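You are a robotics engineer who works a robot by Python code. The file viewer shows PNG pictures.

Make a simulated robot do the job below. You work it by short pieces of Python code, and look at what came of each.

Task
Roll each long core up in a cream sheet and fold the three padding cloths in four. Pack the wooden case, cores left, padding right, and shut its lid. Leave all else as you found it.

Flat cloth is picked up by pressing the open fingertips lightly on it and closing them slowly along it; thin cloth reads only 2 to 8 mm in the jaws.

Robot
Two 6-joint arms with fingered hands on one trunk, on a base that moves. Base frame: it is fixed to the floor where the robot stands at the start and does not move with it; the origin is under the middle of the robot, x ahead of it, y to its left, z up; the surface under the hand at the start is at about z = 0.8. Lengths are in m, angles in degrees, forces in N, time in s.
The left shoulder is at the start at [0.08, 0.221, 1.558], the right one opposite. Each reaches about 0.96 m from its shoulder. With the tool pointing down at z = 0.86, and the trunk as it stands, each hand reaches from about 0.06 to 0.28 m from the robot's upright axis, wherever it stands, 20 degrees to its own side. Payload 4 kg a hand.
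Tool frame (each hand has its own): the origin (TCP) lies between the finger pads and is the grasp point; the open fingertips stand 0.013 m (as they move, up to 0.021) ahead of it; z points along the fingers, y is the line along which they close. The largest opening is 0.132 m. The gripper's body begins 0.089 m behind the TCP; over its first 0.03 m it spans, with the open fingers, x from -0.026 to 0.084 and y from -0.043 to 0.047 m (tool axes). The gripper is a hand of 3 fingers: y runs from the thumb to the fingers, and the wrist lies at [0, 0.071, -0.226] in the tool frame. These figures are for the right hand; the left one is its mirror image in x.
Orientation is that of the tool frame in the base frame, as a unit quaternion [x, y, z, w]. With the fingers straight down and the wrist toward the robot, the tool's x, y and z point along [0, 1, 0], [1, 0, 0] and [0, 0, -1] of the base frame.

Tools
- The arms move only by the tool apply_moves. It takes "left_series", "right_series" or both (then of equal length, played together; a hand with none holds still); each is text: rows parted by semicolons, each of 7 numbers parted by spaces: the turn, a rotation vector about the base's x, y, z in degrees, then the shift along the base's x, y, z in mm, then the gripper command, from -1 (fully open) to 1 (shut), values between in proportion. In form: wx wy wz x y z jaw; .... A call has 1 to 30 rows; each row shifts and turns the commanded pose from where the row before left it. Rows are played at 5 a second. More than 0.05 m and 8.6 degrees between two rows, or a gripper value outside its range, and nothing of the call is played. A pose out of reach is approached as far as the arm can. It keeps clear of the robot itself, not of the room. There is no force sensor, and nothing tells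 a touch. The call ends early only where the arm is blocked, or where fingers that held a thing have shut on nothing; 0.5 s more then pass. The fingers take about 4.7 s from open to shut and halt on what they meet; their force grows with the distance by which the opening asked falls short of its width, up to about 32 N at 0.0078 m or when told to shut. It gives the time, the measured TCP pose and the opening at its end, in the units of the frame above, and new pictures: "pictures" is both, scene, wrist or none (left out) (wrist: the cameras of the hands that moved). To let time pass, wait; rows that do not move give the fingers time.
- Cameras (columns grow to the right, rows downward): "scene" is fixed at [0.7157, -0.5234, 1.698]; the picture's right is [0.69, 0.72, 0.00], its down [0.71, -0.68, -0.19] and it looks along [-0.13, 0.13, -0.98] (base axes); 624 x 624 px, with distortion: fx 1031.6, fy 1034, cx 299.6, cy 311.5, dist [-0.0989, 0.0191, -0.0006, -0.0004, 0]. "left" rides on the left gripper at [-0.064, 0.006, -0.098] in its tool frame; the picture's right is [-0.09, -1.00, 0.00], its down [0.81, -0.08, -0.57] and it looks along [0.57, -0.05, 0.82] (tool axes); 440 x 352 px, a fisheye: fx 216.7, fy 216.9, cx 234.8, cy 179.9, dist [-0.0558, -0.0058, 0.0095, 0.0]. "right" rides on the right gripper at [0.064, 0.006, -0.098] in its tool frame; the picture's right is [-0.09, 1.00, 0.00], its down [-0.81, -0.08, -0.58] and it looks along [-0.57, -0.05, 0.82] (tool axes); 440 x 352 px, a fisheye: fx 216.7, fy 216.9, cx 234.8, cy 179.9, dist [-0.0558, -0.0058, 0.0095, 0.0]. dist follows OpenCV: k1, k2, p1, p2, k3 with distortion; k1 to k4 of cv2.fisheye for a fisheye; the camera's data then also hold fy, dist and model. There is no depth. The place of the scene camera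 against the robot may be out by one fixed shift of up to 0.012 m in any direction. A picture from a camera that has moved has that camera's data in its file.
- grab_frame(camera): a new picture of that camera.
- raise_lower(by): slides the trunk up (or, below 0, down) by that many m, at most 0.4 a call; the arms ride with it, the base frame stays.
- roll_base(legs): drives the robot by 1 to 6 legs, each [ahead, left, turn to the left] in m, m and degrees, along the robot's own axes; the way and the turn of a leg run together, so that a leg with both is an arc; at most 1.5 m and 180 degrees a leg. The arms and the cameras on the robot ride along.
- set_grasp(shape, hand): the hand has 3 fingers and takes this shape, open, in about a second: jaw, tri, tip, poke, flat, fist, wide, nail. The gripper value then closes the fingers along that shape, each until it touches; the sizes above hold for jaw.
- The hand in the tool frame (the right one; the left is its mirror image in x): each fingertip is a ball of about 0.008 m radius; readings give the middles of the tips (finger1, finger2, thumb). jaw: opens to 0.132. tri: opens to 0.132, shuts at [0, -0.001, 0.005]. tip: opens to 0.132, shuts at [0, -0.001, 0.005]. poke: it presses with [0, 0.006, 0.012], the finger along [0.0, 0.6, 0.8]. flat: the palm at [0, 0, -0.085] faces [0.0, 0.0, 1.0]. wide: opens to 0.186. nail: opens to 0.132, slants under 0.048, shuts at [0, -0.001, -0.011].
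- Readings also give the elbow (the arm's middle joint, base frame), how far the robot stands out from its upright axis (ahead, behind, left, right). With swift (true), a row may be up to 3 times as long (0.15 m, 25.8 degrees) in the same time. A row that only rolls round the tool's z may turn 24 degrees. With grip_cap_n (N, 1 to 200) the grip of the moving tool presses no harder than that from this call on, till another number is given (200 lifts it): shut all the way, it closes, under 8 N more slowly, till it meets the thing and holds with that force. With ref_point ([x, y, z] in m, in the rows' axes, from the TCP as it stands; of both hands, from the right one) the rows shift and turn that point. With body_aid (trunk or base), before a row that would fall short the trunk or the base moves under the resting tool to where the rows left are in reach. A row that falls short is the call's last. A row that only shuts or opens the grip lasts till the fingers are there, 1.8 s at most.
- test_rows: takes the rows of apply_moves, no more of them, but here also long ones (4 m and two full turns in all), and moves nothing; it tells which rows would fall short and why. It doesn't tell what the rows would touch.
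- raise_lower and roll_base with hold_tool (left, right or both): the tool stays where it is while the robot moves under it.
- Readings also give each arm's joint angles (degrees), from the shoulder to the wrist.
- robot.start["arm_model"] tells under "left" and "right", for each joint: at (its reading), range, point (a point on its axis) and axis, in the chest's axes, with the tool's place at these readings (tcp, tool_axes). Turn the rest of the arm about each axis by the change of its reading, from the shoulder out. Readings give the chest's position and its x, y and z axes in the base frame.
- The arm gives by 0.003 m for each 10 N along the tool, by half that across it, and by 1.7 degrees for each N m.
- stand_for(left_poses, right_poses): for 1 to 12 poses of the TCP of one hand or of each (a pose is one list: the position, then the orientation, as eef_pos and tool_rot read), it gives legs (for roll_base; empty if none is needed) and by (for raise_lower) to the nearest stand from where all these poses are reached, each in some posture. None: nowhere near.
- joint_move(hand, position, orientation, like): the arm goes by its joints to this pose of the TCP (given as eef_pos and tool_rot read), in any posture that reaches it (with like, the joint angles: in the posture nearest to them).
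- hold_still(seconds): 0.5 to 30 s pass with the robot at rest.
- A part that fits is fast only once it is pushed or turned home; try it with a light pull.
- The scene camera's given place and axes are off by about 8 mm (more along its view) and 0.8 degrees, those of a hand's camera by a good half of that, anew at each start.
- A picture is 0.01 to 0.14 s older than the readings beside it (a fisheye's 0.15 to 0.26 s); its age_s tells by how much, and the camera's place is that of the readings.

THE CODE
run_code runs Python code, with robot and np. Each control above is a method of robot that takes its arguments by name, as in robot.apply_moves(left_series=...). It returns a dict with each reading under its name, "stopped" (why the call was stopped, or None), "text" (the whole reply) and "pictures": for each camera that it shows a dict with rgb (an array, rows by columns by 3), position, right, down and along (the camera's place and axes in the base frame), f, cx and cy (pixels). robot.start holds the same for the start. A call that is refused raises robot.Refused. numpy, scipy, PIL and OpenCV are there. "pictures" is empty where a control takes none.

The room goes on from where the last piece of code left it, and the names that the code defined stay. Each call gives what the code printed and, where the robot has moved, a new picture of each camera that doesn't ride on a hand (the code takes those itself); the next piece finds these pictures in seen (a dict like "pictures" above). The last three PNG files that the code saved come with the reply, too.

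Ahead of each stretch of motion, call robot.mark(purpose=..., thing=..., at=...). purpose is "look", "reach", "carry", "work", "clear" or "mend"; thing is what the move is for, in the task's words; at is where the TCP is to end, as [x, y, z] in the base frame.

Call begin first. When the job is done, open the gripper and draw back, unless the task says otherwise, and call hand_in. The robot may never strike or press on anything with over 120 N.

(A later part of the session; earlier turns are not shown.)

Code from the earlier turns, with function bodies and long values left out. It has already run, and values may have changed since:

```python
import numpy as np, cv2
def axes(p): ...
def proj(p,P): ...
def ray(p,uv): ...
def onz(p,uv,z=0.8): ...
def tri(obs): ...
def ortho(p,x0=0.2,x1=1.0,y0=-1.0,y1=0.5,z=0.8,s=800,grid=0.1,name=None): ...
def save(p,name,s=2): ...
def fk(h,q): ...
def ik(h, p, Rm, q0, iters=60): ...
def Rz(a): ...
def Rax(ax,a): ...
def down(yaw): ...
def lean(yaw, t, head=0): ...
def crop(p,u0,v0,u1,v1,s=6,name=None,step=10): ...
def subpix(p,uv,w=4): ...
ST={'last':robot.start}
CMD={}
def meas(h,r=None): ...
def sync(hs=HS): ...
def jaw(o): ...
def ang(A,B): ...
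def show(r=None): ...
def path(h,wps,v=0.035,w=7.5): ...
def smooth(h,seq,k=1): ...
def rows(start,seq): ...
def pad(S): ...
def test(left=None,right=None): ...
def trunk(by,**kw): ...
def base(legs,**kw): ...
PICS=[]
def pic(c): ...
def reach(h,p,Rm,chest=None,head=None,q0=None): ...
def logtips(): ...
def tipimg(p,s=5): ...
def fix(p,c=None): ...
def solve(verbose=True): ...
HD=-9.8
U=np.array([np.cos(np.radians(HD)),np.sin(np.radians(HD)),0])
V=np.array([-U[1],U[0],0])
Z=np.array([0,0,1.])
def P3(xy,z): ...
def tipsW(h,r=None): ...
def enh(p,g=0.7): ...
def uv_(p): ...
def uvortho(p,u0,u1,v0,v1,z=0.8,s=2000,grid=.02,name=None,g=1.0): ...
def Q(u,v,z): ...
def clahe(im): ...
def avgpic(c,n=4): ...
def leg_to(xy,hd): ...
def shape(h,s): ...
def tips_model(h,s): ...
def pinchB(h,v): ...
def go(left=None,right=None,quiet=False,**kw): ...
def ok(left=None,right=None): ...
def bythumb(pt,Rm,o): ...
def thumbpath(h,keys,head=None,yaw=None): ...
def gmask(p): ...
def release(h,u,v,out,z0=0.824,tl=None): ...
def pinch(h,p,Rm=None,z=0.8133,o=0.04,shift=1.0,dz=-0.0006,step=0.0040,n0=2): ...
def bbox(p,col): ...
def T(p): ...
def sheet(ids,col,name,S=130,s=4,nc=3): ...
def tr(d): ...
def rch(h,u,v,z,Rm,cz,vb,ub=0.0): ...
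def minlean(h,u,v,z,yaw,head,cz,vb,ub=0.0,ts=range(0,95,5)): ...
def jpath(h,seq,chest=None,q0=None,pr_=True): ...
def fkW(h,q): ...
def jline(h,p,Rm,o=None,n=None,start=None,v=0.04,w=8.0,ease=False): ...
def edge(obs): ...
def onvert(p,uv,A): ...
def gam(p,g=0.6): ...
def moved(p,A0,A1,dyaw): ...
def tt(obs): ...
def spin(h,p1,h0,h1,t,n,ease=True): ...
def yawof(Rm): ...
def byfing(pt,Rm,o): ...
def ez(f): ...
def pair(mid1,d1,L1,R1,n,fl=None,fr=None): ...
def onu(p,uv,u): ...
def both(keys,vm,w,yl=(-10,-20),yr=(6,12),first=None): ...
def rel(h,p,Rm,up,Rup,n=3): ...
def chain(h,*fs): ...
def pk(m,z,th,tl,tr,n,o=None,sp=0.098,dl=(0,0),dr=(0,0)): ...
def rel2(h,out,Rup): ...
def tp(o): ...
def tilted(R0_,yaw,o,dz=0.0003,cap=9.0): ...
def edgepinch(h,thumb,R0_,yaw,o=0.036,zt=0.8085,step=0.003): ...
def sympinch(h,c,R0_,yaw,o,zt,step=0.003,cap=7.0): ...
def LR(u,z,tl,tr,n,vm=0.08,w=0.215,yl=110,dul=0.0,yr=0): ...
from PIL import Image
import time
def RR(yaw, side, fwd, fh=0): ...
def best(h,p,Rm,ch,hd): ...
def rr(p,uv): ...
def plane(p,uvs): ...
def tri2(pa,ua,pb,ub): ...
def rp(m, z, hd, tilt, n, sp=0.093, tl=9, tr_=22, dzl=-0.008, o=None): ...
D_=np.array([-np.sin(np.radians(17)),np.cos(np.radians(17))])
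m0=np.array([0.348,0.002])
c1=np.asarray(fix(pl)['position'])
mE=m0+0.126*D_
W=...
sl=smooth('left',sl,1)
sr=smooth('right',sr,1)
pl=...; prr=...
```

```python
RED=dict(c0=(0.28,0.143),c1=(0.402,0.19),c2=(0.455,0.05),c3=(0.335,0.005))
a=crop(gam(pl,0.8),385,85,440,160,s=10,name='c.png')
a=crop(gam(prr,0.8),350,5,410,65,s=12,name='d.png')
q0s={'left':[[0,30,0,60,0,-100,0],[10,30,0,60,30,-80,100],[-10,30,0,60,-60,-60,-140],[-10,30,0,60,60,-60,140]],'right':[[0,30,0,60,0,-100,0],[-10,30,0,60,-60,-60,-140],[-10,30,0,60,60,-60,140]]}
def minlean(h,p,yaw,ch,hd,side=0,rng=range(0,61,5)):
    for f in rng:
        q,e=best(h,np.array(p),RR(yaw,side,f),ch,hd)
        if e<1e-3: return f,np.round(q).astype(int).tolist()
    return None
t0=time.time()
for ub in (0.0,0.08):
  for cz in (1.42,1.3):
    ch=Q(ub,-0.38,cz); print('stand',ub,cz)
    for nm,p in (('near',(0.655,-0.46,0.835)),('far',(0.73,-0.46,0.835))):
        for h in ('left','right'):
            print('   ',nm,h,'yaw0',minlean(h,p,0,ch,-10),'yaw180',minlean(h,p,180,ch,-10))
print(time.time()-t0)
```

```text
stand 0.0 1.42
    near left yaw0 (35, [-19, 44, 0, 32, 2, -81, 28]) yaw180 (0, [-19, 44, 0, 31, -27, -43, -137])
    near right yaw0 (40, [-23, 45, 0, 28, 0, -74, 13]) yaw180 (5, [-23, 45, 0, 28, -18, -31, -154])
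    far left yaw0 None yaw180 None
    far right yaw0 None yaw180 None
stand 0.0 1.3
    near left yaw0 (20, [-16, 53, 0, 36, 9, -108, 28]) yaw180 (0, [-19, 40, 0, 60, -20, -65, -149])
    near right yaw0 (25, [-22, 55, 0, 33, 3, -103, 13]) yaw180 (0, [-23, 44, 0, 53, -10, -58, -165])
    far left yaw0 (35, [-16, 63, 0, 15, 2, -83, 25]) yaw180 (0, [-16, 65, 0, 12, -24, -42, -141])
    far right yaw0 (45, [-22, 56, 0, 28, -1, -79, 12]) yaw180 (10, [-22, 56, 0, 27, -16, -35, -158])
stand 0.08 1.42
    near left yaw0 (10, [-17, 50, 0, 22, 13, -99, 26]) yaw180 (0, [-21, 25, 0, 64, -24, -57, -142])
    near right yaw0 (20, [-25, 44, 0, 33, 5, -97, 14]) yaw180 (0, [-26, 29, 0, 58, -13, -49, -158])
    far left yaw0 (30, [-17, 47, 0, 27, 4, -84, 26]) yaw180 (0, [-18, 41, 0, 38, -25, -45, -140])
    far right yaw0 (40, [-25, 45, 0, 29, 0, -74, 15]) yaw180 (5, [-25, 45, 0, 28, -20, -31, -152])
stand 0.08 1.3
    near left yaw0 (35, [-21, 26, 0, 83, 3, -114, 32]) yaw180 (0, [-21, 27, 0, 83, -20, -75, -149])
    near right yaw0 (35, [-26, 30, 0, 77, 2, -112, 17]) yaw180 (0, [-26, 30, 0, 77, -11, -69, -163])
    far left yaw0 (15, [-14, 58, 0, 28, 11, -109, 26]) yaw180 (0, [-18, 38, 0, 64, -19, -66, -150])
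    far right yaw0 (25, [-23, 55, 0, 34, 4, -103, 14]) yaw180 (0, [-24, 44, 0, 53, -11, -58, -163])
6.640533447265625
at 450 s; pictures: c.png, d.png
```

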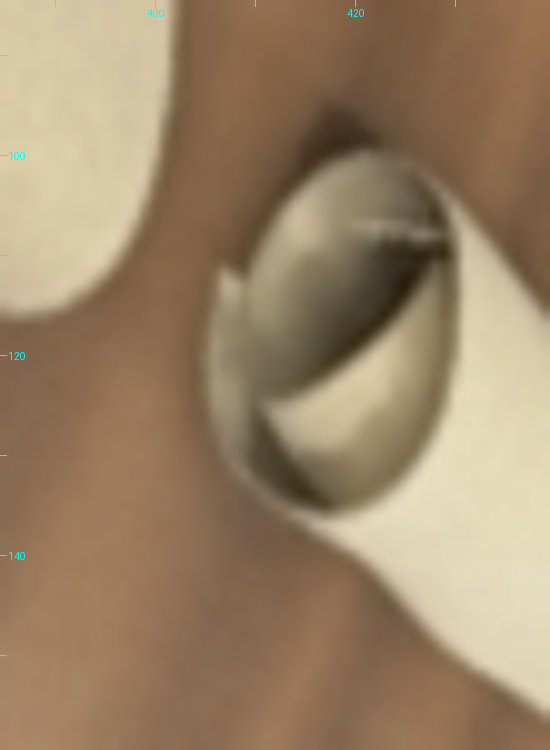

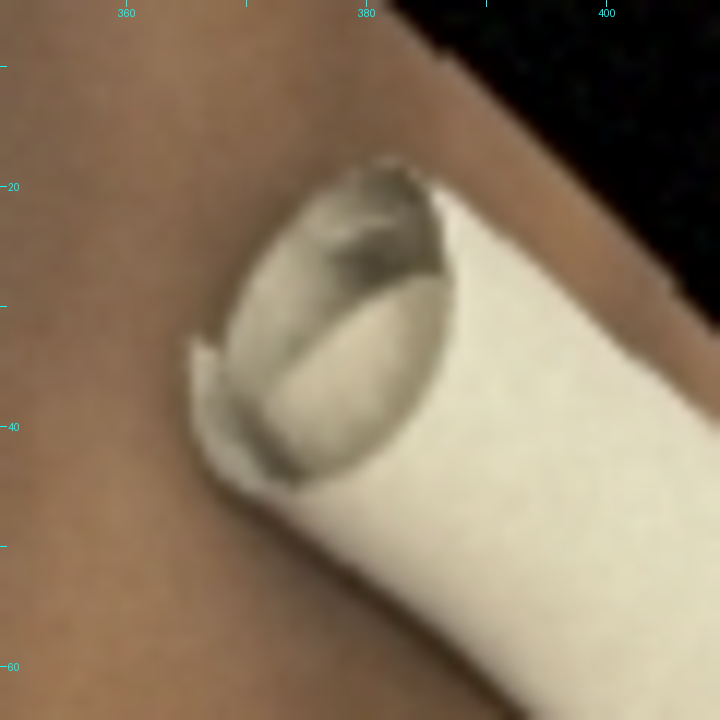

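```python
print(type(PICS),len(PICS))
items=PICS.items() if isinstance(PICS,dict) else enumerate(PICS)
for i,p in items:
    if p['cam']=='scene': continue
    c=T(np.asarray(p['position'])); a=np.asarray(p['along'])
    if c[1]<-0.33 or c[0]<0.24 or c[2]>1.1: print(i,p['cam'],c.round(2),np.array([a@U,a@V,a[2]]).round(2))
```

```text
<class 'list'> 257
63 right [ 0.39 -0.5   0.98] [ 0.39 -0.57 -0.72]
72 right [ 0.39 -0.49  1.05] [ 0.39 -0.57 -0.72]
73 left [ 0.31 -0.44  0.92] [-0.02  0.57 -0.82]
74 right [ 0.31 -0.54  0.92] [-0.01 -0.57 -0.82]
75 left [ 0.33 -0.44  0.91] [-0.02  0.57 -0.82]
76 right [ 0.34 -0.54  0.91] [-0.01 -0.57 -0.82]
77 right [ 0.32 -0.54  0.92] [-0.02 -0.57 -0.82]
78 right [ 0.35 -0.54  0.91] [-0.01 -0.57 -0.82]
79 right [ 0.32 -0.54  0.91] [ 0.03 -0.58 -0.82]
80 right [ 0.36 -0.54  0.91] [-0.02 -0.57 -0.82]
81 right [ 0.33 -0.54  0.91] [ 0.01 -0.57 -0.82]
82 left [ 0.33 -0.44  0.96] [ 0.09  0.58 -0.81]
83 right [ 0.33 -0.54  0.96] [ 0.11 -0.57 -0.81]
85 right [ 0.37 -0.54  0.91] [-0.05 -0.57 -0.82]
86 right [ 0.37 -0.54  0.91] [-0.05 -0.57 -0.82]
87 left [ 0.33 -0.44  0.92] [ 0.    0.57 -0.82]
88 right [ 0.31 -0.54  0.97] [ 0.14 -0.57 -0.81]
89 left [ 0.33 -0.44  0.92] [ 0.    0.57 -0.82]
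90 right [ 0.31 -0.53  0.95] [-0.1  -0.57 -0.82]
91 right [ 0.54 -0.54  0.92] [ 0.11 -0.57 -0.81]
92 left [ 0.33 -0.44  0.92] [ 0.    0.57 -0.82]
93 right [ 0.33 -0.53  0.97] [ 0.13 -0.58 -0.81]
94 right [ 0.32 -0.53  0.93] [-0.03 -0.57 -0.82]
95 left [ 0.34 -0.44  0.96] [ 0.09  0.58 -0.81]
96 right [ 0.33 -0.53  0.96] [ 0.12 -0.57 -0.81]
97 left [ 0.4  -0.43  0.98] [ 0.13  0.57 -0.81]
98 right [ 0.4  -0.54  0.98] [ 0.17 -0.57 -0.8 ]
99 left [ 0.48 -0.44  0.93] [ 0.14  0.5  -0.85]
100 right [ 0.49 -0.55  0.92] [ 0.04 -0.57 -0.82]
101 left [ 0.49 -0.43  0.98] [ 0.14  0.5  -0.85]
102 right [ 0.49 -0.56  0.97] [ 0.13 -0.57 -0.81]
103 left [ 0.43 -0.45  0.93] [-0.02  0.57 -0.82]
104 right [ 0.42 -0.55  0.93] [-0.02 -0.57 -0.82]
105 left [ 0.44 -0.45  0.96] [ 0.05  0.57 -0.82]
106 right [ 0.43 -0.55  0.96] [ 0.11 -0.57 -0.81]
107 left [ 0.46 -0.45  1.04] [ 0.2   0.57 -0.79]
108 right [ 0.45 -0.55  1.03] [ 0.31 -0.57 -0.76]
110 left [ 0.33 -0.37  0.93] [-0.    0.57 -0.82]
111 right [ 0.33 -0.47  0.93] [ 0.   -0.57 -0.82]
112 left [ 0.3  -0.42  0.95] [ 0.58  0.04 -0.81]
114 left [ 0.3  -0.42  0.91] [ 0.57  0.04 -0.82]
116 left [ 0.28 -0.43  0.91] [ 0.57  0.06 -0.82]
117 left [ 0.28 -0.43  0.98] [ 0.57  0.06 -0.82]
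118 left [ 0.3  -0.38  1.06] [ 0.57 -0.28 -0.77]
120 right [ 0.33 -0.6   0.99] [ 0.23 -0.57 -0.79]
121 left [ 0.28 -0.49  0.93] [ 0.57 -0.11 -0.81]
123 left [ 0.32 -0.45  1.  ] [ 0.57 -0.09 -0.82]
127 left [ 0.32 -0.45  1.  ] [ 0.57 -0.09 -0.82]
128 right [ 0.33 -0.6   0.99] [ 0.23 -0.57 -0.79]
134 right [ 0.36 -0.32  1.18] [ 0.43  0.37 -0.82]
135 left [ 0.36 -0.06  1.3 ] [ 0.98 -0.07 -0.2 ]
136 right [ 0.33 -0.26  1.11] [ 0.37  0.48 -0.79]
137 right [ 0.33 -0.26  1.11] [ 0.37  0.48 -0.79]
138 right [ 0.33 -0.26  1.11] [ 0.37  0.48 -0.79]
139 right [ 0.33 -0.26  1.11] [ 0.37  0.48 -0.79]
140 right [ 0.33 -0.26  1.11] [ 0.37  0.48 -0.79]
141 right [ 0.33 -0.26  1.11] [ 0.37  0.48 -0.79]
142 left [ 0.36 -0.06  1.3 ] [ 0.98 -0.07 -0.2 ]
143 left [ 0.48 -0.06  1.29] [ 0.69  0.7  -0.2 ]
144 right [ 0.37 -0.14  1.13] [ 0.51  0.27 -0.82]
145 left [ 0.5  -0.08  1.29] [ 0.46  0.86 -0.2 ]
146 right [ 0.43 -0.09  1.13] [ 0.57  0.2  -0.8 ]
148 left [0.47 0.05 1.29] [ 0.67 -0.72 -0.18]
149 right [ 0.36 -0.25  1.12] [ 0.39  0.47 -0.79]
151 left [0.48 0.04 1.25] [ 0.56 -0.81  0.16]
152 right [ 0.42 -0.19  1.13] [ 0.27  0.54 -0.8 ]
154 right [ 0.42 -0.19  1.13] [ 0.27  0.54 -0.8 ]
156 left [0.57 0.03 1.23] [-0.34 -0.93  0.16]
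157 right [ 0.43 -0.22  1.18] [ 0.2   0.58 -0.79]
159 right [ 0.47 -0.15  1.15] [ 0.14  0.62 -0.77]
160 right [ 0.47 -0.15  1.15] [ 0.14  0.62 -0.77]
161 right [ 0.48 -0.15  1.15] [ 0.14  0.62 -0.77]
162 left [ 0.35 -0.14  1.21] [ 0.83  0.29 -0.47]
163 right [ 0.35 -0.25  1.21] [ 0.8  -0.4  -0.44]
165 left [ 0.2  -0.13  1.04] [ 0.48  0.41 -0.77]
166 right [ 0.2  -0.23  1.04] [ 0.45 -0.48 -0.75]
192 right [ 0.43 -0.25  1.1 ] [-0.21  0.4  -0.89]
197 right [ 0.43 -0.25  1.1 ] [-0.21  0.4  -0.89]
199 right [ 0.49 -0.33  1.03] [-0.39  0.84 -0.39]
202 right [ 0.37 -0.37  0.9 ] [-0.22  0.81 -0.55]
204 right [ 0.39 -0.4   1.01] [-0.25  0.66 -0.71]
222 left [0.76 0.16 1.26] [-0.46  0.02 -0.89]
224 left [0.59 0.16 1.38] [-0.32 -0.08 -0.94]
225 right [ 0.41 -0.08  1.13] [ 0.36  0.55 -0.75]
226 right [ 0.45 -0.    1.16] [ 0.33  0.57 -0.75]
227 right [0.47 0.02 1.16] [ 0.33  0.57 -0.75]
228 left [0.48 0.21 1.26] [-0.33 -0.17 -0.93]
229 right [0.36 0.03 1.21] [ 0.74 -0.48 -0.46]
231 right [0.23 0.03 1.03] [ 0.37 -0.54 -0.76]
at 450 s; pictures: none, as the robot has not moved
```

```python
def mont(ids,name,g=0.75,s=2):
    ims=[gam(PICS[i],g)['rgb'] for i in ids]
    rows_=[np.hstack(ims[k:k+2]) for k in range(0,len(ims),2)]
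    im=Image.fromarray(np.vstack(rows_)); im.resize((im.width*s,im.height*s),Image.LANCZOS).save(name)
mont([72,108,118,123],'a.png'); mont([163,166,135,156],'b.png')
```

```text
at 450 s; pictures: a.png, b.png
```

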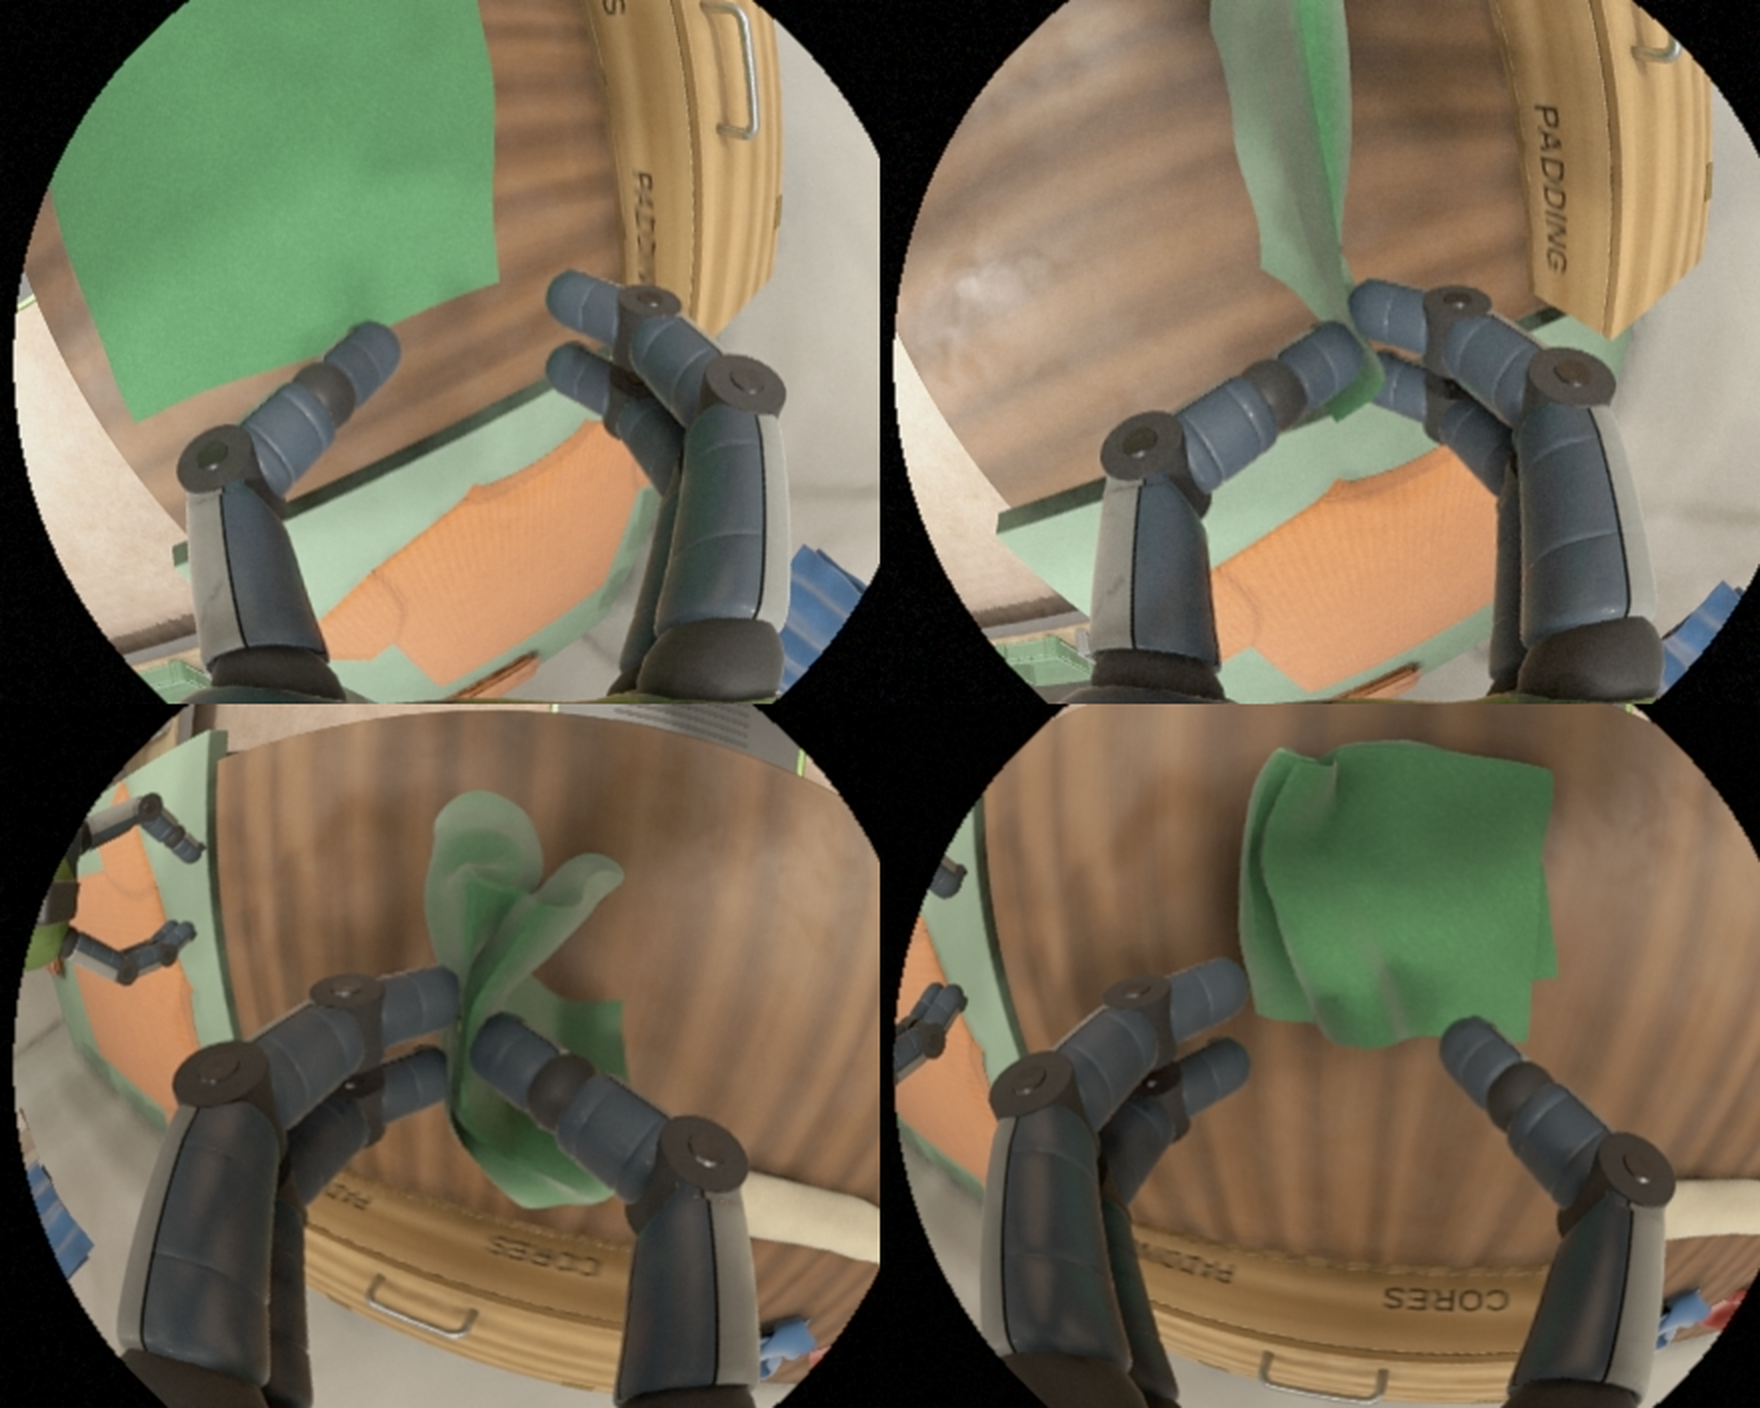

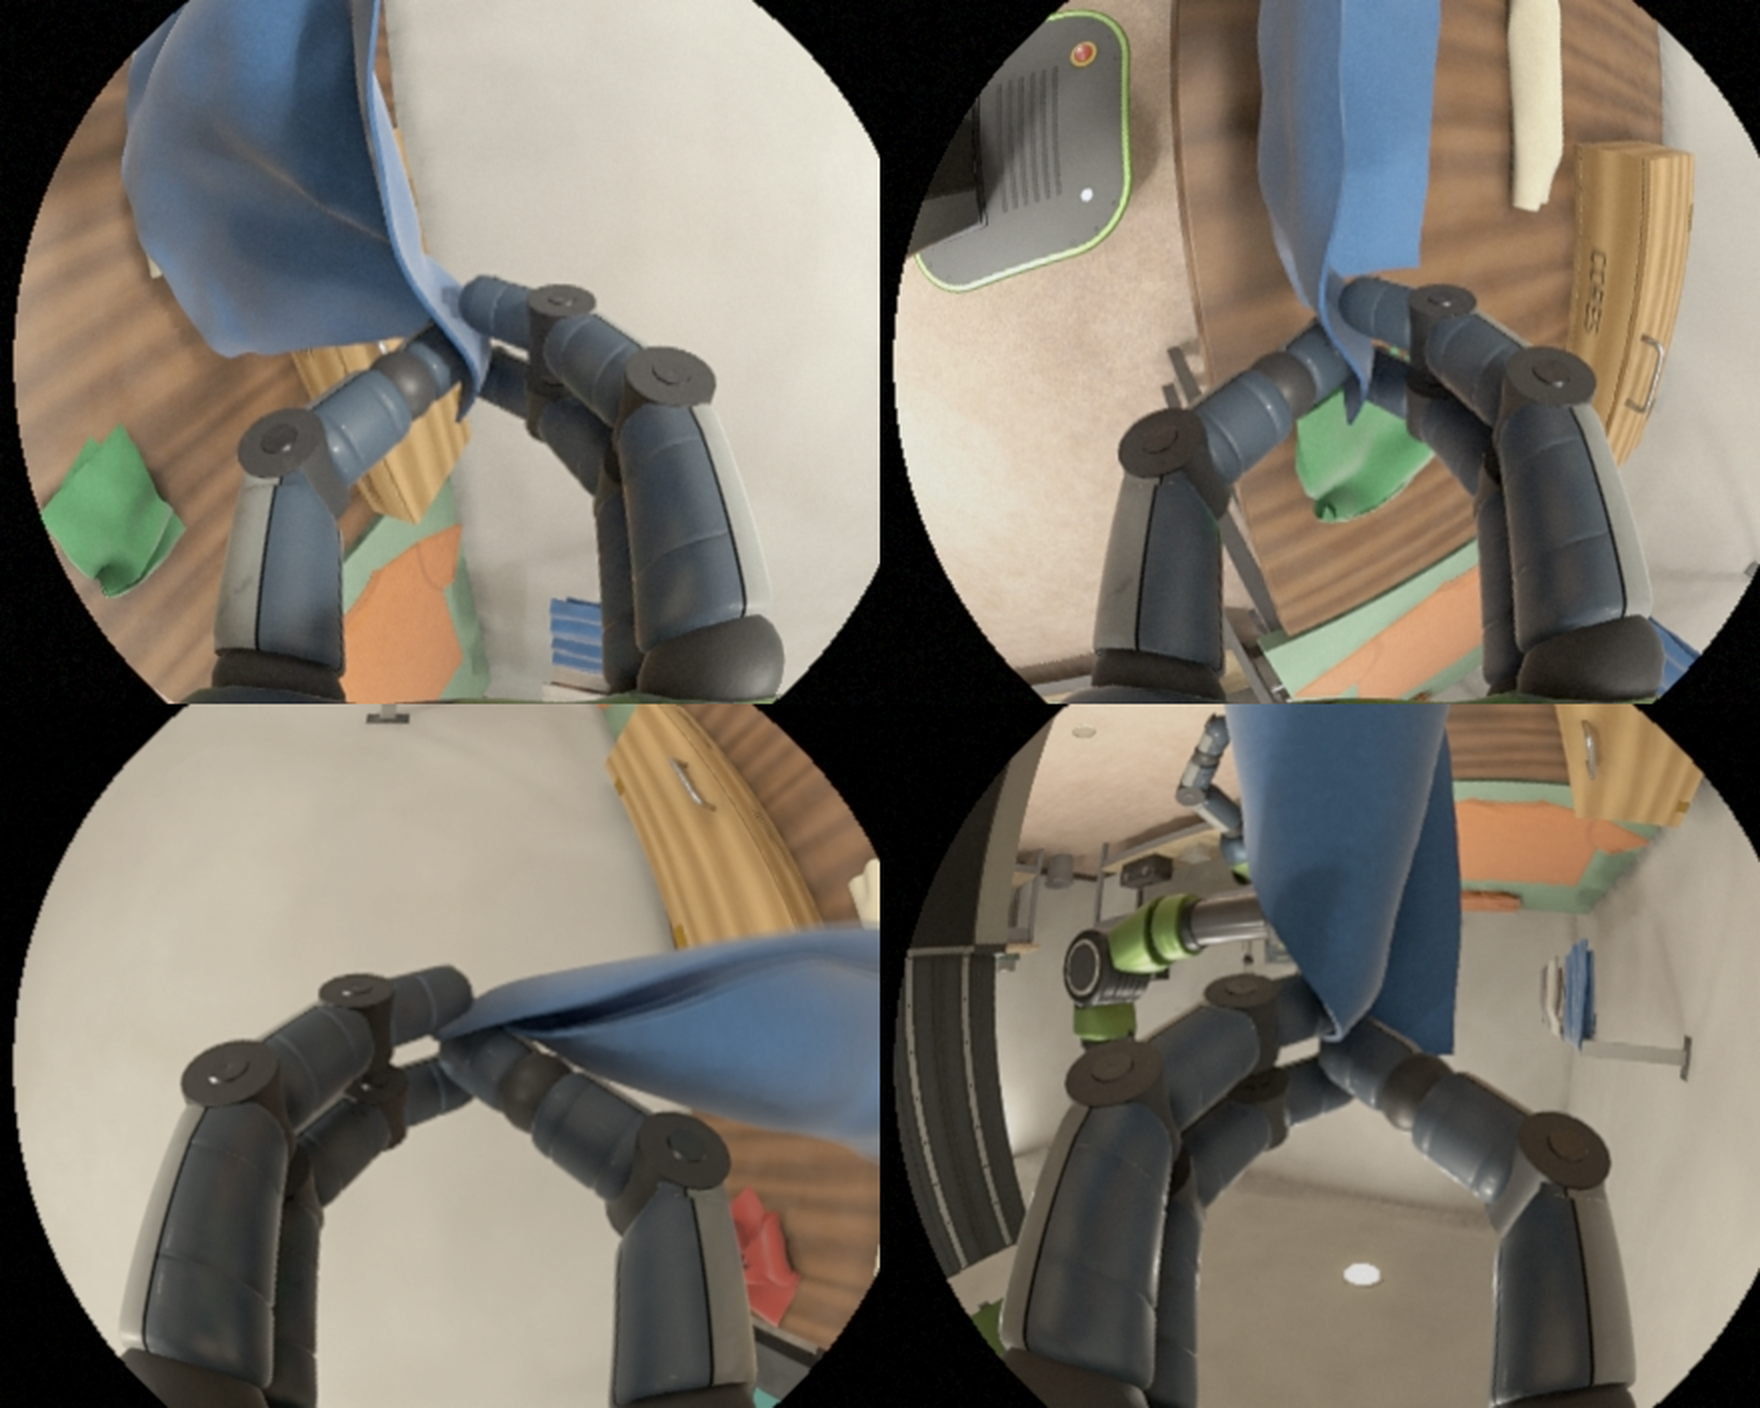

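```python
p=PICS[166]
_=crop(gam(p,0.7),0,0,220,352,s=4,name='a.png')
_=crop(gam(PICS[108],0.8),280,0,440,190,s=6,name='b.png')
_=crop(gam(p,0.8),320,50,440,250,s=5,name='c.png')
print(T(np.asarray(p['position'])))
```

```text
[ 0.20042819 -0.22973757  1.0431    ]
at 450 s; pictures: a.png, b.png, c.png
```

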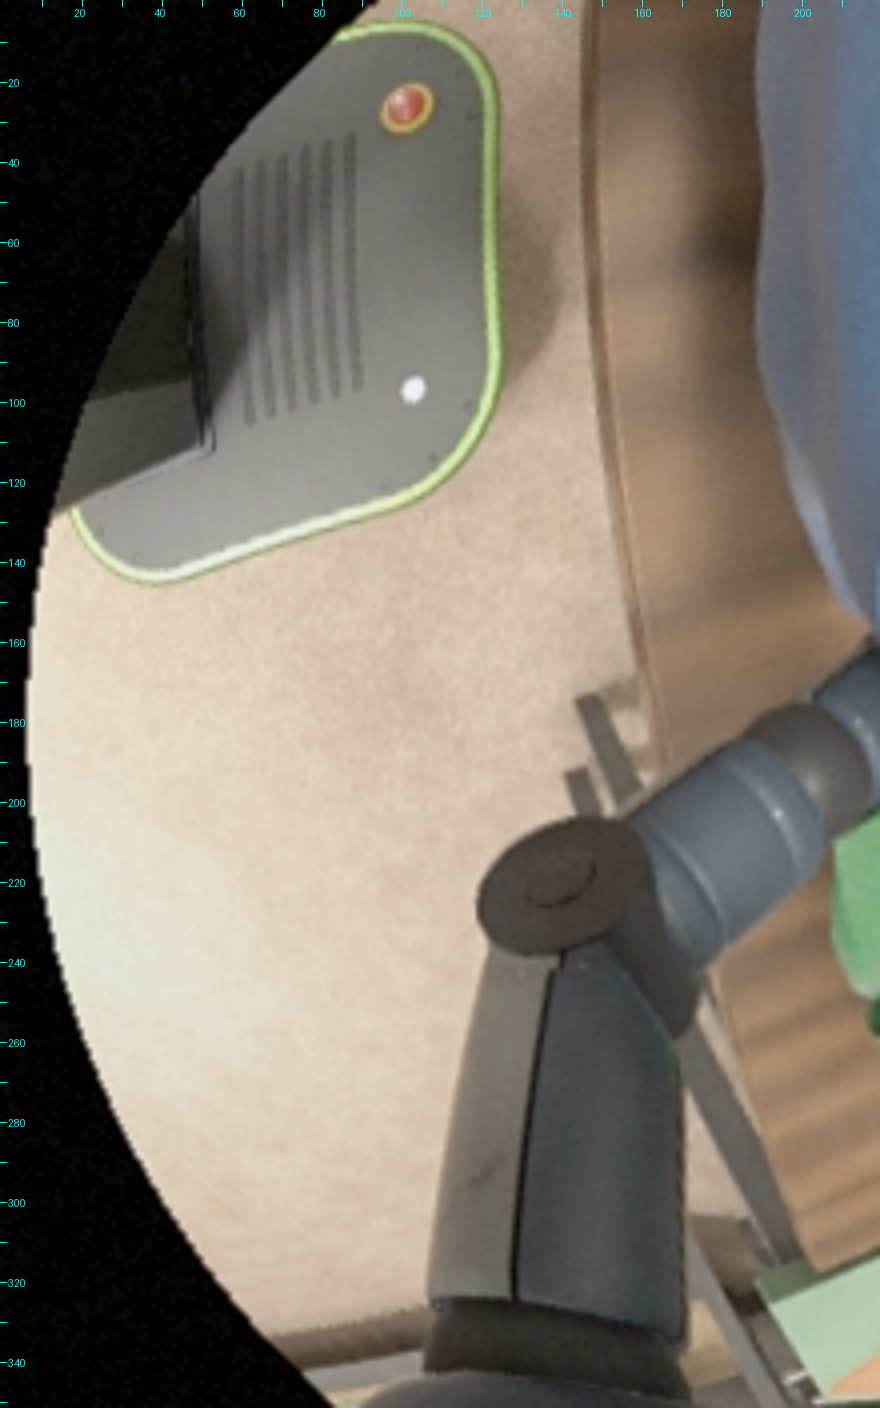

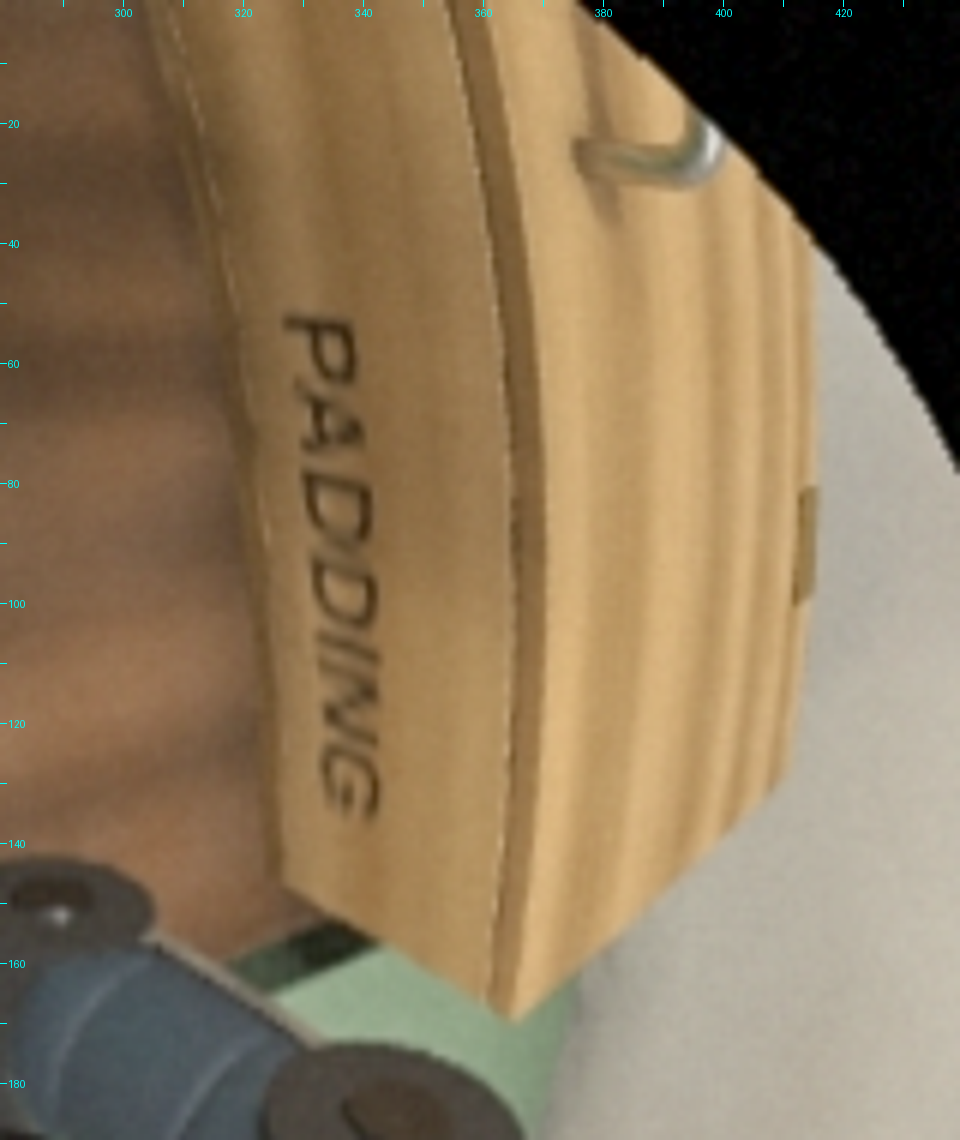

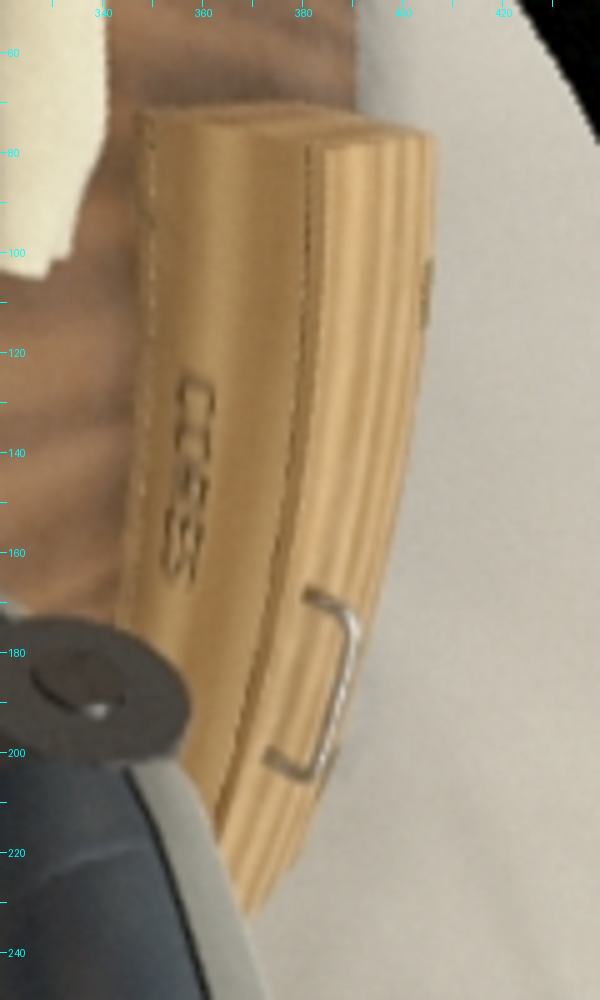

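```python
p=PICS[166]; oz=lambda p,uv,z:np.ravel(onz(p,uv,z))
print('leg foot',[T(oz(p,uv,0)).round(3) for uv in [(143,174),(149,172),(140,193),(146,191)]])
for z_ in (0.15,0.2,0.25,0.3):
    print(z_,[T(oz(p,uv,z_))[:2].round(3).tolist() for uv in [(124,50),(125,85),(118,112),(100,125),(45,145),(20,134),(95,4),(49,60),(51,110)]])
p8=PICS[108]
def onx(p,uv,x):
    c=np.asarray(fix(p)['position']); d=ray(p,uv)[0]; return c+d*(x-c[0])/d[0]
b=oz(p8,(326.5,146),0.801); print('front right bottom',b.round(4),T(b).round(3))
for uv in [(305,10),(316,55),(323,100)]: print(' bottom edge',oz(p8,uv,0.801).round(4))
x0=b[0]
for uv in [(361,166),(365.5,170),(365,80),(370.5,80),(322,70),(319.5,70)]: print(uv,onx(p8,uv,x0).round(4))
b2=oz(p,(346.5,72),0.801); print('front left bottom',b2.round(4)); 
for uv in [(380.5,78),(384,79.5)]: print(uv,onx(p,uv,b2[0]).round(4))
psc=pic('scene'); S=lambda x,y:(x/1.5,y/1.5)
for z_ in (0.89,0.9,0.91):
    print(z_,[oz(psc,S(*uv),z_)[:2].round(4).tolist() for uv in [(561,303),(835,576),(0,827),(480,936),(741,675),(686,727)]])
for nm,a,bb,c in [('handle R top',(398,26),(382,204),S(160,748)),('handle L top',None,(389,173),S(308,612))]:
    if a: print(nm,tri2(p8,a,psc,c),tri2(p,bb,psc,c))
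    else: print(nm,tri2(p,bb,psc,c))
print('lid FL',tri2(p,(384,79.5),psc,S(561,303)),'lid BL',tri2(p,(406.5,76),psc,S(835,576)))
```

```text
leg foot [array([ 0.268, -0.691,  0.   ]), array([ 0.302, -0.69 ,  0.   ]), array([ 0.227, -0.794,  0.   ]), array([ 0.262, -0.792,  0.   ])]
0.15 [[0.244, -0.077], [0.241, -0.227], [0.199, -0.33], [0.114, -0.363], [-0.161, -0.367], [-0.281, -0.279], [0.115, 0.17], [-0.085, -0.028], [-0.096, -0.237]]
0.2 [[0.242, -0.085], [0.238, -0.227], [0.199, -0.325], [0.119, -0.356], [-0.141, -0.359], [-0.254, -0.276], [0.12, 0.148], [-0.069, -0.039], [-0.08, -0.236]]
0.25 [[0.239, -0.094], [0.236, -0.227], [0.199, -0.319], [0.124, -0.348], [-0.12, -0.352], [-0.227, -0.274], [0.124, 0.125], [-0.053, -0.05], [-0.063, -0.236]]
0.3 [[0.237, -0.102], [0.234, -0.227], [0.199, -0.314], [0.129, -0.341], [-0.1, -0.344], [-0.2, -0.271], [0.129, 0.103], [-0.037, -0.062], [-0.047, -0.236]]
front right bottom [ 0.5903 -0.8385  0.801 ] [ 0.724 -0.726  0.801]
 bottom edge [ 0.5808 -0.5987  0.801 ]
 bottom edge [ 0.5842 -0.6724  0.801 ]
 bottom edge [ 0.5872 -0.7485  0.801 ]
(361, 166) [ 0.5903 -0.8375  0.8802]
(365.5, 170) [ 0.5903 -0.8397  0.8904]
(365, 80) [ 0.5903 -0.6977  0.8803]
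(370.5, 80) [ 0.5903 -0.6955  0.8893]
(322, 70) [ 0.5903 -0.6978  0.8012]
(319.5, 70) [ 0.5903 -0.6986  0.7958]
front left bottom [ 0.5822 -0.311   0.801 ]
(380.5, 78) [ 0.5822 -0.3103  0.8826]
(384, 79.5) [ 0.5822 -0.3117  0.8907]
0.89 [[0.582, -0.3116], [0.7884, -0.3112], [0.5815, -0.7158], [0.7907, -0.5737], [0.79, -0.3842], [0.7889, -0.4239]]
0.9 [[0.5837, -0.3142], [0.7875, -0.3138], [0.5831, -0.7134], [0.7898, -0.5731], [0.7891, -0.3859], [0.788, -0.4251]]
0.91 [[0.5853, -0.3168], [0.7866, -0.3165], [0.5848, -0.711], [0.7889, -0.5724], [0.7882, -0.3876], [0.7871, -0.4264]]
handle R top (array([ 0.61147066, -0.62016159,  0.92704256]), np.float64(0.003907862577239408)) (array([ 0.61196814, -0.62142759,  0.92377748]), np.float64(0.002753378282602157))
handle L top (array([ 0.61121566, -0.52468723,  0.9197116 ]), np.float64(0.0026496969213799285))
lid FL (array([ 0.58030515, -0.31138068,  0.8914458 ]), np.float64(0.0002048168705774641)) lid BL (array([ 0.78611777, -0.31023288,  0.89326461]), np.float64(0.0022054396387732908))
at 450 s; pictures: none, as the robot has not moved
```

```python
HG=np.array([0.789,0,0.884])
def lidp(rel,phi,y):
    a=np.radians(phi); x,z=rel
    return np.array([HG[0]+x*np.cos(a)+z*np.sin(a),y,HG[2]-x*np.sin(a)+z*np.cos(a)])
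hrel=(0.611-0.789,0.922-0.884); erel=(-0.207+0.02,0.002)
for ub,cz in ((0.12,1.45),(0.17,1.45),(0.17,1.5),(0.2,1.5)):
    ch=Q(ub,-0.36,cz); print('stand',ub,cz)
    print('  handle right 180',[(ph,minlean('right',lidp(hrel,ph,-0.573),180,ch,-10,rng=range(-50,61,10))) for ph in (0,40,70,100)])
    print('  edge left 0',[(ph,minlean('left',lidp(erel,ph,-0.41),0,ch,-10,rng=range(0,91,10))) for ph in (35,70,105)])
    print('  rollA left',minlean('left',Q(0.527,0.145,0.826),HD,ch,-10),' rollB left',minlean('left',Q(0.532,-0.15,0.826),HD,ch,-10),' rollB right',minlean('right',Q(0.532,-0.15,0.826),HD+180,ch,-10))
    print('  far left0',minlean('left',(0.73,-0.46,0.833),0,ch,-10),'near left0',minlean('left',(0.655,-0.46,0.833),0,ch,-10),'far right180',minlean('right',(0.73,-0.46,0.833),180,ch,-10))
```

```text
stand 0.12 1.45
  handle right 180 [(0, (30, [-15, -5, 0, 103, -10, -28, -169])), (40, (40, [-14, 2, 0, 107, -9, -30, -171])), (70, (50, [-14, 12, 0, 94, -13, -17, -168])), (100, (40, [-13, 31, 0, 71, -8, -22, -172]))]
  edge left 0 [(35, (50, [-25, 8, 0, 106, -6, -106, 33])), (70, (50, [-19, 23, 0, 97, -5, -112, 27])), (105, (20, [-10, 69, 0, 17, 7, -106, 21]))]
  rollA left (10, [37, 12, 0, 80, -21, -114, -41])  rollB left (20, [-5, -8, 0, 102, -2, -115, 6])  rollB right (0, [-58, 20, 0, 66, -36, -67, -113])
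  far left0 (25, [-19, 46, 0, 24, 7, -83, 27]) near left0 (10, [-19, 41, 0, 34, 15, -102, 29]) far right180 (0, [-24, 39, 0, 36, -15, -37, -157])
stand 0.17 1.45
  handle right 180 [(0, (20, [-17, -8, 0, 110, -8, -43, -170])), (40, (40, [-16, -5, 0, 115, -13, -31, -168])), (70, (40, [-15, 9, 0, 105, -9, -34, -172])), (100, (40, [-14, 23, 0, 83, -9, -27, -171]))]
  edge left 0 [(35, (50, [-29, 2, 0, 114, -7, -108, 36])), (70, (50, [-21, 16, 0, 107, -6, -115, 29])), (105, (40, [-14, 37, 0, 78, 0, -115, 24]))]
  rollA left (10, [41, 5, 0, 87, -23, -114, -46])  rollB left (20, [-5, -16, 0, 109, -1, -114, 6])  rollB right (0, [-63, 16, 0, 72, -37, -72, -110])
  far left0 (15, [-19, 41, 0, 35, 12, -98, 28]) near left0 (0, [-19, 38, 0, 38, 20, -111, 31]) far right180 (0, [-26, 27, 0, 56, -14, -46, -157])
stand 0.17 1.5
  handle right 180 [(0, (10, [-16, -3, 0, 100, -6, -48, -172])), (40, (30, [-16, -2, 0, 109, -9, -37, -170])), (70, (40, [-15, 7, 0, 98, -11, -26, -169])), (100, (40, [-14, 22, 0, 76, -13, -19, -167]))]
  edge left 0 [(35, (40, [-25, 5, 0, 105, 0, -110, 35])), (70, (50, [-21, 13, 0, 102, -5, -107, 29])), (105, (30, [-12, 41, 0, 63, 4, -114, 24]))]
  rollA left (0, [39, 13, 0, 68, -26, -112, -42])  rollB left (15, [-4, -12, 0, 97, 0, -111, 5])  rollB right (0, [-63, 18, 0, 60, -39, -64, -104])
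  far left0 (20, [-19, 45, 0, 16, 10, -80, 26]) near left0 (5, [-20, 39, 0, 28, 17, -98, 28]) far right180 (0, [-26, 31, 0, 41, -18, -35, -152])
stand 0.2 1.5
  handle right 180 [(0, (10, [-17, -7, 0, 105, -8, -48, -170])), (40, (20, [-17, -1, 0, 112, -7, -52, -172])), (70, (30, [-16, 8, 0, 103, -8, -42, -172])), (100, (30, [-15, 22, 0, 82, -8, -34, -172]))]
  edge left 0 [(35, (40, [-27, 1, 0, 110, 0, -111, 37])), (70, (50, [-23, 9, 0, 108, -6, -109, 31])), (105, (40, [-15, 30, 0, 81, 0, -111, 25]))]
  rollA left (0, [41, 9, 0, 73, -27, -112, -45])  rollB left (15, [-5, -16, 0, 101, 0, -110, 6])  rollB right (0, [-67, 16, 0, 64, -39, -67, -102])
  far left0 (15, [-19, 38, 0, 30, 12, -91, 27]) near left0 (0, [-20, 35, 0, 33, 19, -104, 29]) far right180 (0, [-28, 24, 0, 52, -18, -39, -152])
at 450 s; pictures: none, as the robot has not moved
```

```python
def ml(h,p,yaw,ch,hd=-10,side=0,lo=-20,hi=70,st=5):
    r_=minlean(h,p,yaw,ch,hd,side=side,rng=range(lo,hi,st)); return None if r_ is None else r_[0]
q0s={'left':[[0,30,0,60,0,-100,0]],'right':[[0,30,0,60,0,-100,0]]}
for ub,cz in ((0.10,1.575),(0.15,1.575),(0.2,1.575),(0.25,1.575),(0.2,1.52),(0.2,1.47),(0.23,1.5)):
    ch=Q(ub,-0.35,cz); print('stand',ub,cz)
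    print('  handle R',[ml('right',lidp(hrel,ph,-0.573)-0.012*Z,0,ch) for ph in (0,20,35,50)],'L',[ml('left',lidp(hrel,ph,-0.573)-0.012*Z,0,ch) for ph in (0,20,35,50)],
          'edge L',[ml('left',lidp(erel,ph,-0.41),0,ch,lo=0,hi=91,st=10) for ph in (35,70,105)],'edge R',[ml('right',lidp(erel,ph,-0.72),0,ch,lo=0,hi=91,st=10) for ph in (35,70,105)])
    print('  A L',ml('left',Q(0.527,0.145,0.826),HD,ch,lo=0),'B L',ml('left',Q(0.532,-0.15,0.826),HD,ch,lo=0),'B R',ml('right',Q(0.532,-0.15,0.826),HD,ch,lo=0),
          'far L,R',ml('left',(0.725,-0.46,0.833),0,ch,lo=0),ml('right',(0.725,-0.46,0.833),0,ch,lo=0),'near L,R',ml('left',(0.655,-0.46,0.833),0,ch,lo=0),ml('right',(0.655,-0.46,0.833),0,ch,lo=0))
```

```text
stand 0.1 1.575
  handle R [10, 5, 10, 15] L [35, 25, 30, 35] edge L [0, 10, 40] edge R [10, 20, 60]
  A L 5 B L 0 B R 35 far L,R None None near L,R None 50
stand 0.15 1.575
  handle R [0, -5, 20, 25] L [20, 15, 15, 20] edge L [20, 30, 30] edge R [20, 10, 40]
  A L 0 B L 0 B R 20 far L,R None None near L,R 30 30
stand 0.2 1.575
  handle R [-10, 20, 25, 30] L [10, 0, 0, 5] edge L [30, 40, 10] edge R [30, 30, 20]
  A L 0 B L 0 B R 10 far L,R 35 40 near L,R 15 20
stand 0.25 1.575
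  handle R [15, 25, 30, 30] L [-5, -10, -10, -5] edge L [30, 40, 30] edge R [30, 40, 10]
  A L 0 B L 0 B R 5 far L,R 20 25 near L,R 5 5
stand 0.2 1.52
  handle R [20, 30, 35, 40] L [-5, -5, 20, 20] edge L [40, 50, 30] edge R [40, 40, 20]
  A L 0 B L 10 B R 0 far L,R 20 20 near L,R 5 5
stand 0.2 1.47
  handle R [30, 40, 45, 45] L [-10, 25, 35, 35] edge L [50, 50, 50] edge R [50, 50, 40]
  A L 5 B L 20 B R 0 far L,R 10 15 near L,R 0 0
stand 0.23 1.5
  handle R [25, 35, 40, 45] L [-10, 20, 30, 35] edge L [40, 50, 40] edge R [40, 50, 40]
  A L 0 B L 10 B R 0 far L,R 5 10 near L,R 0 0
at 450 s; pictures: none, as the robot has not moved
```

```python
_=crop(gam(PICS[135],0.9),160,0,240,40,s=10,name='a.png')
_=crop(gam(PICS[156],0.9),310,90,440,210,s=7,name='b.png')
mont([142,143,148,151],'c.png')
```

```text
at 450 s; pictures: a.png, b.png, c.png
```

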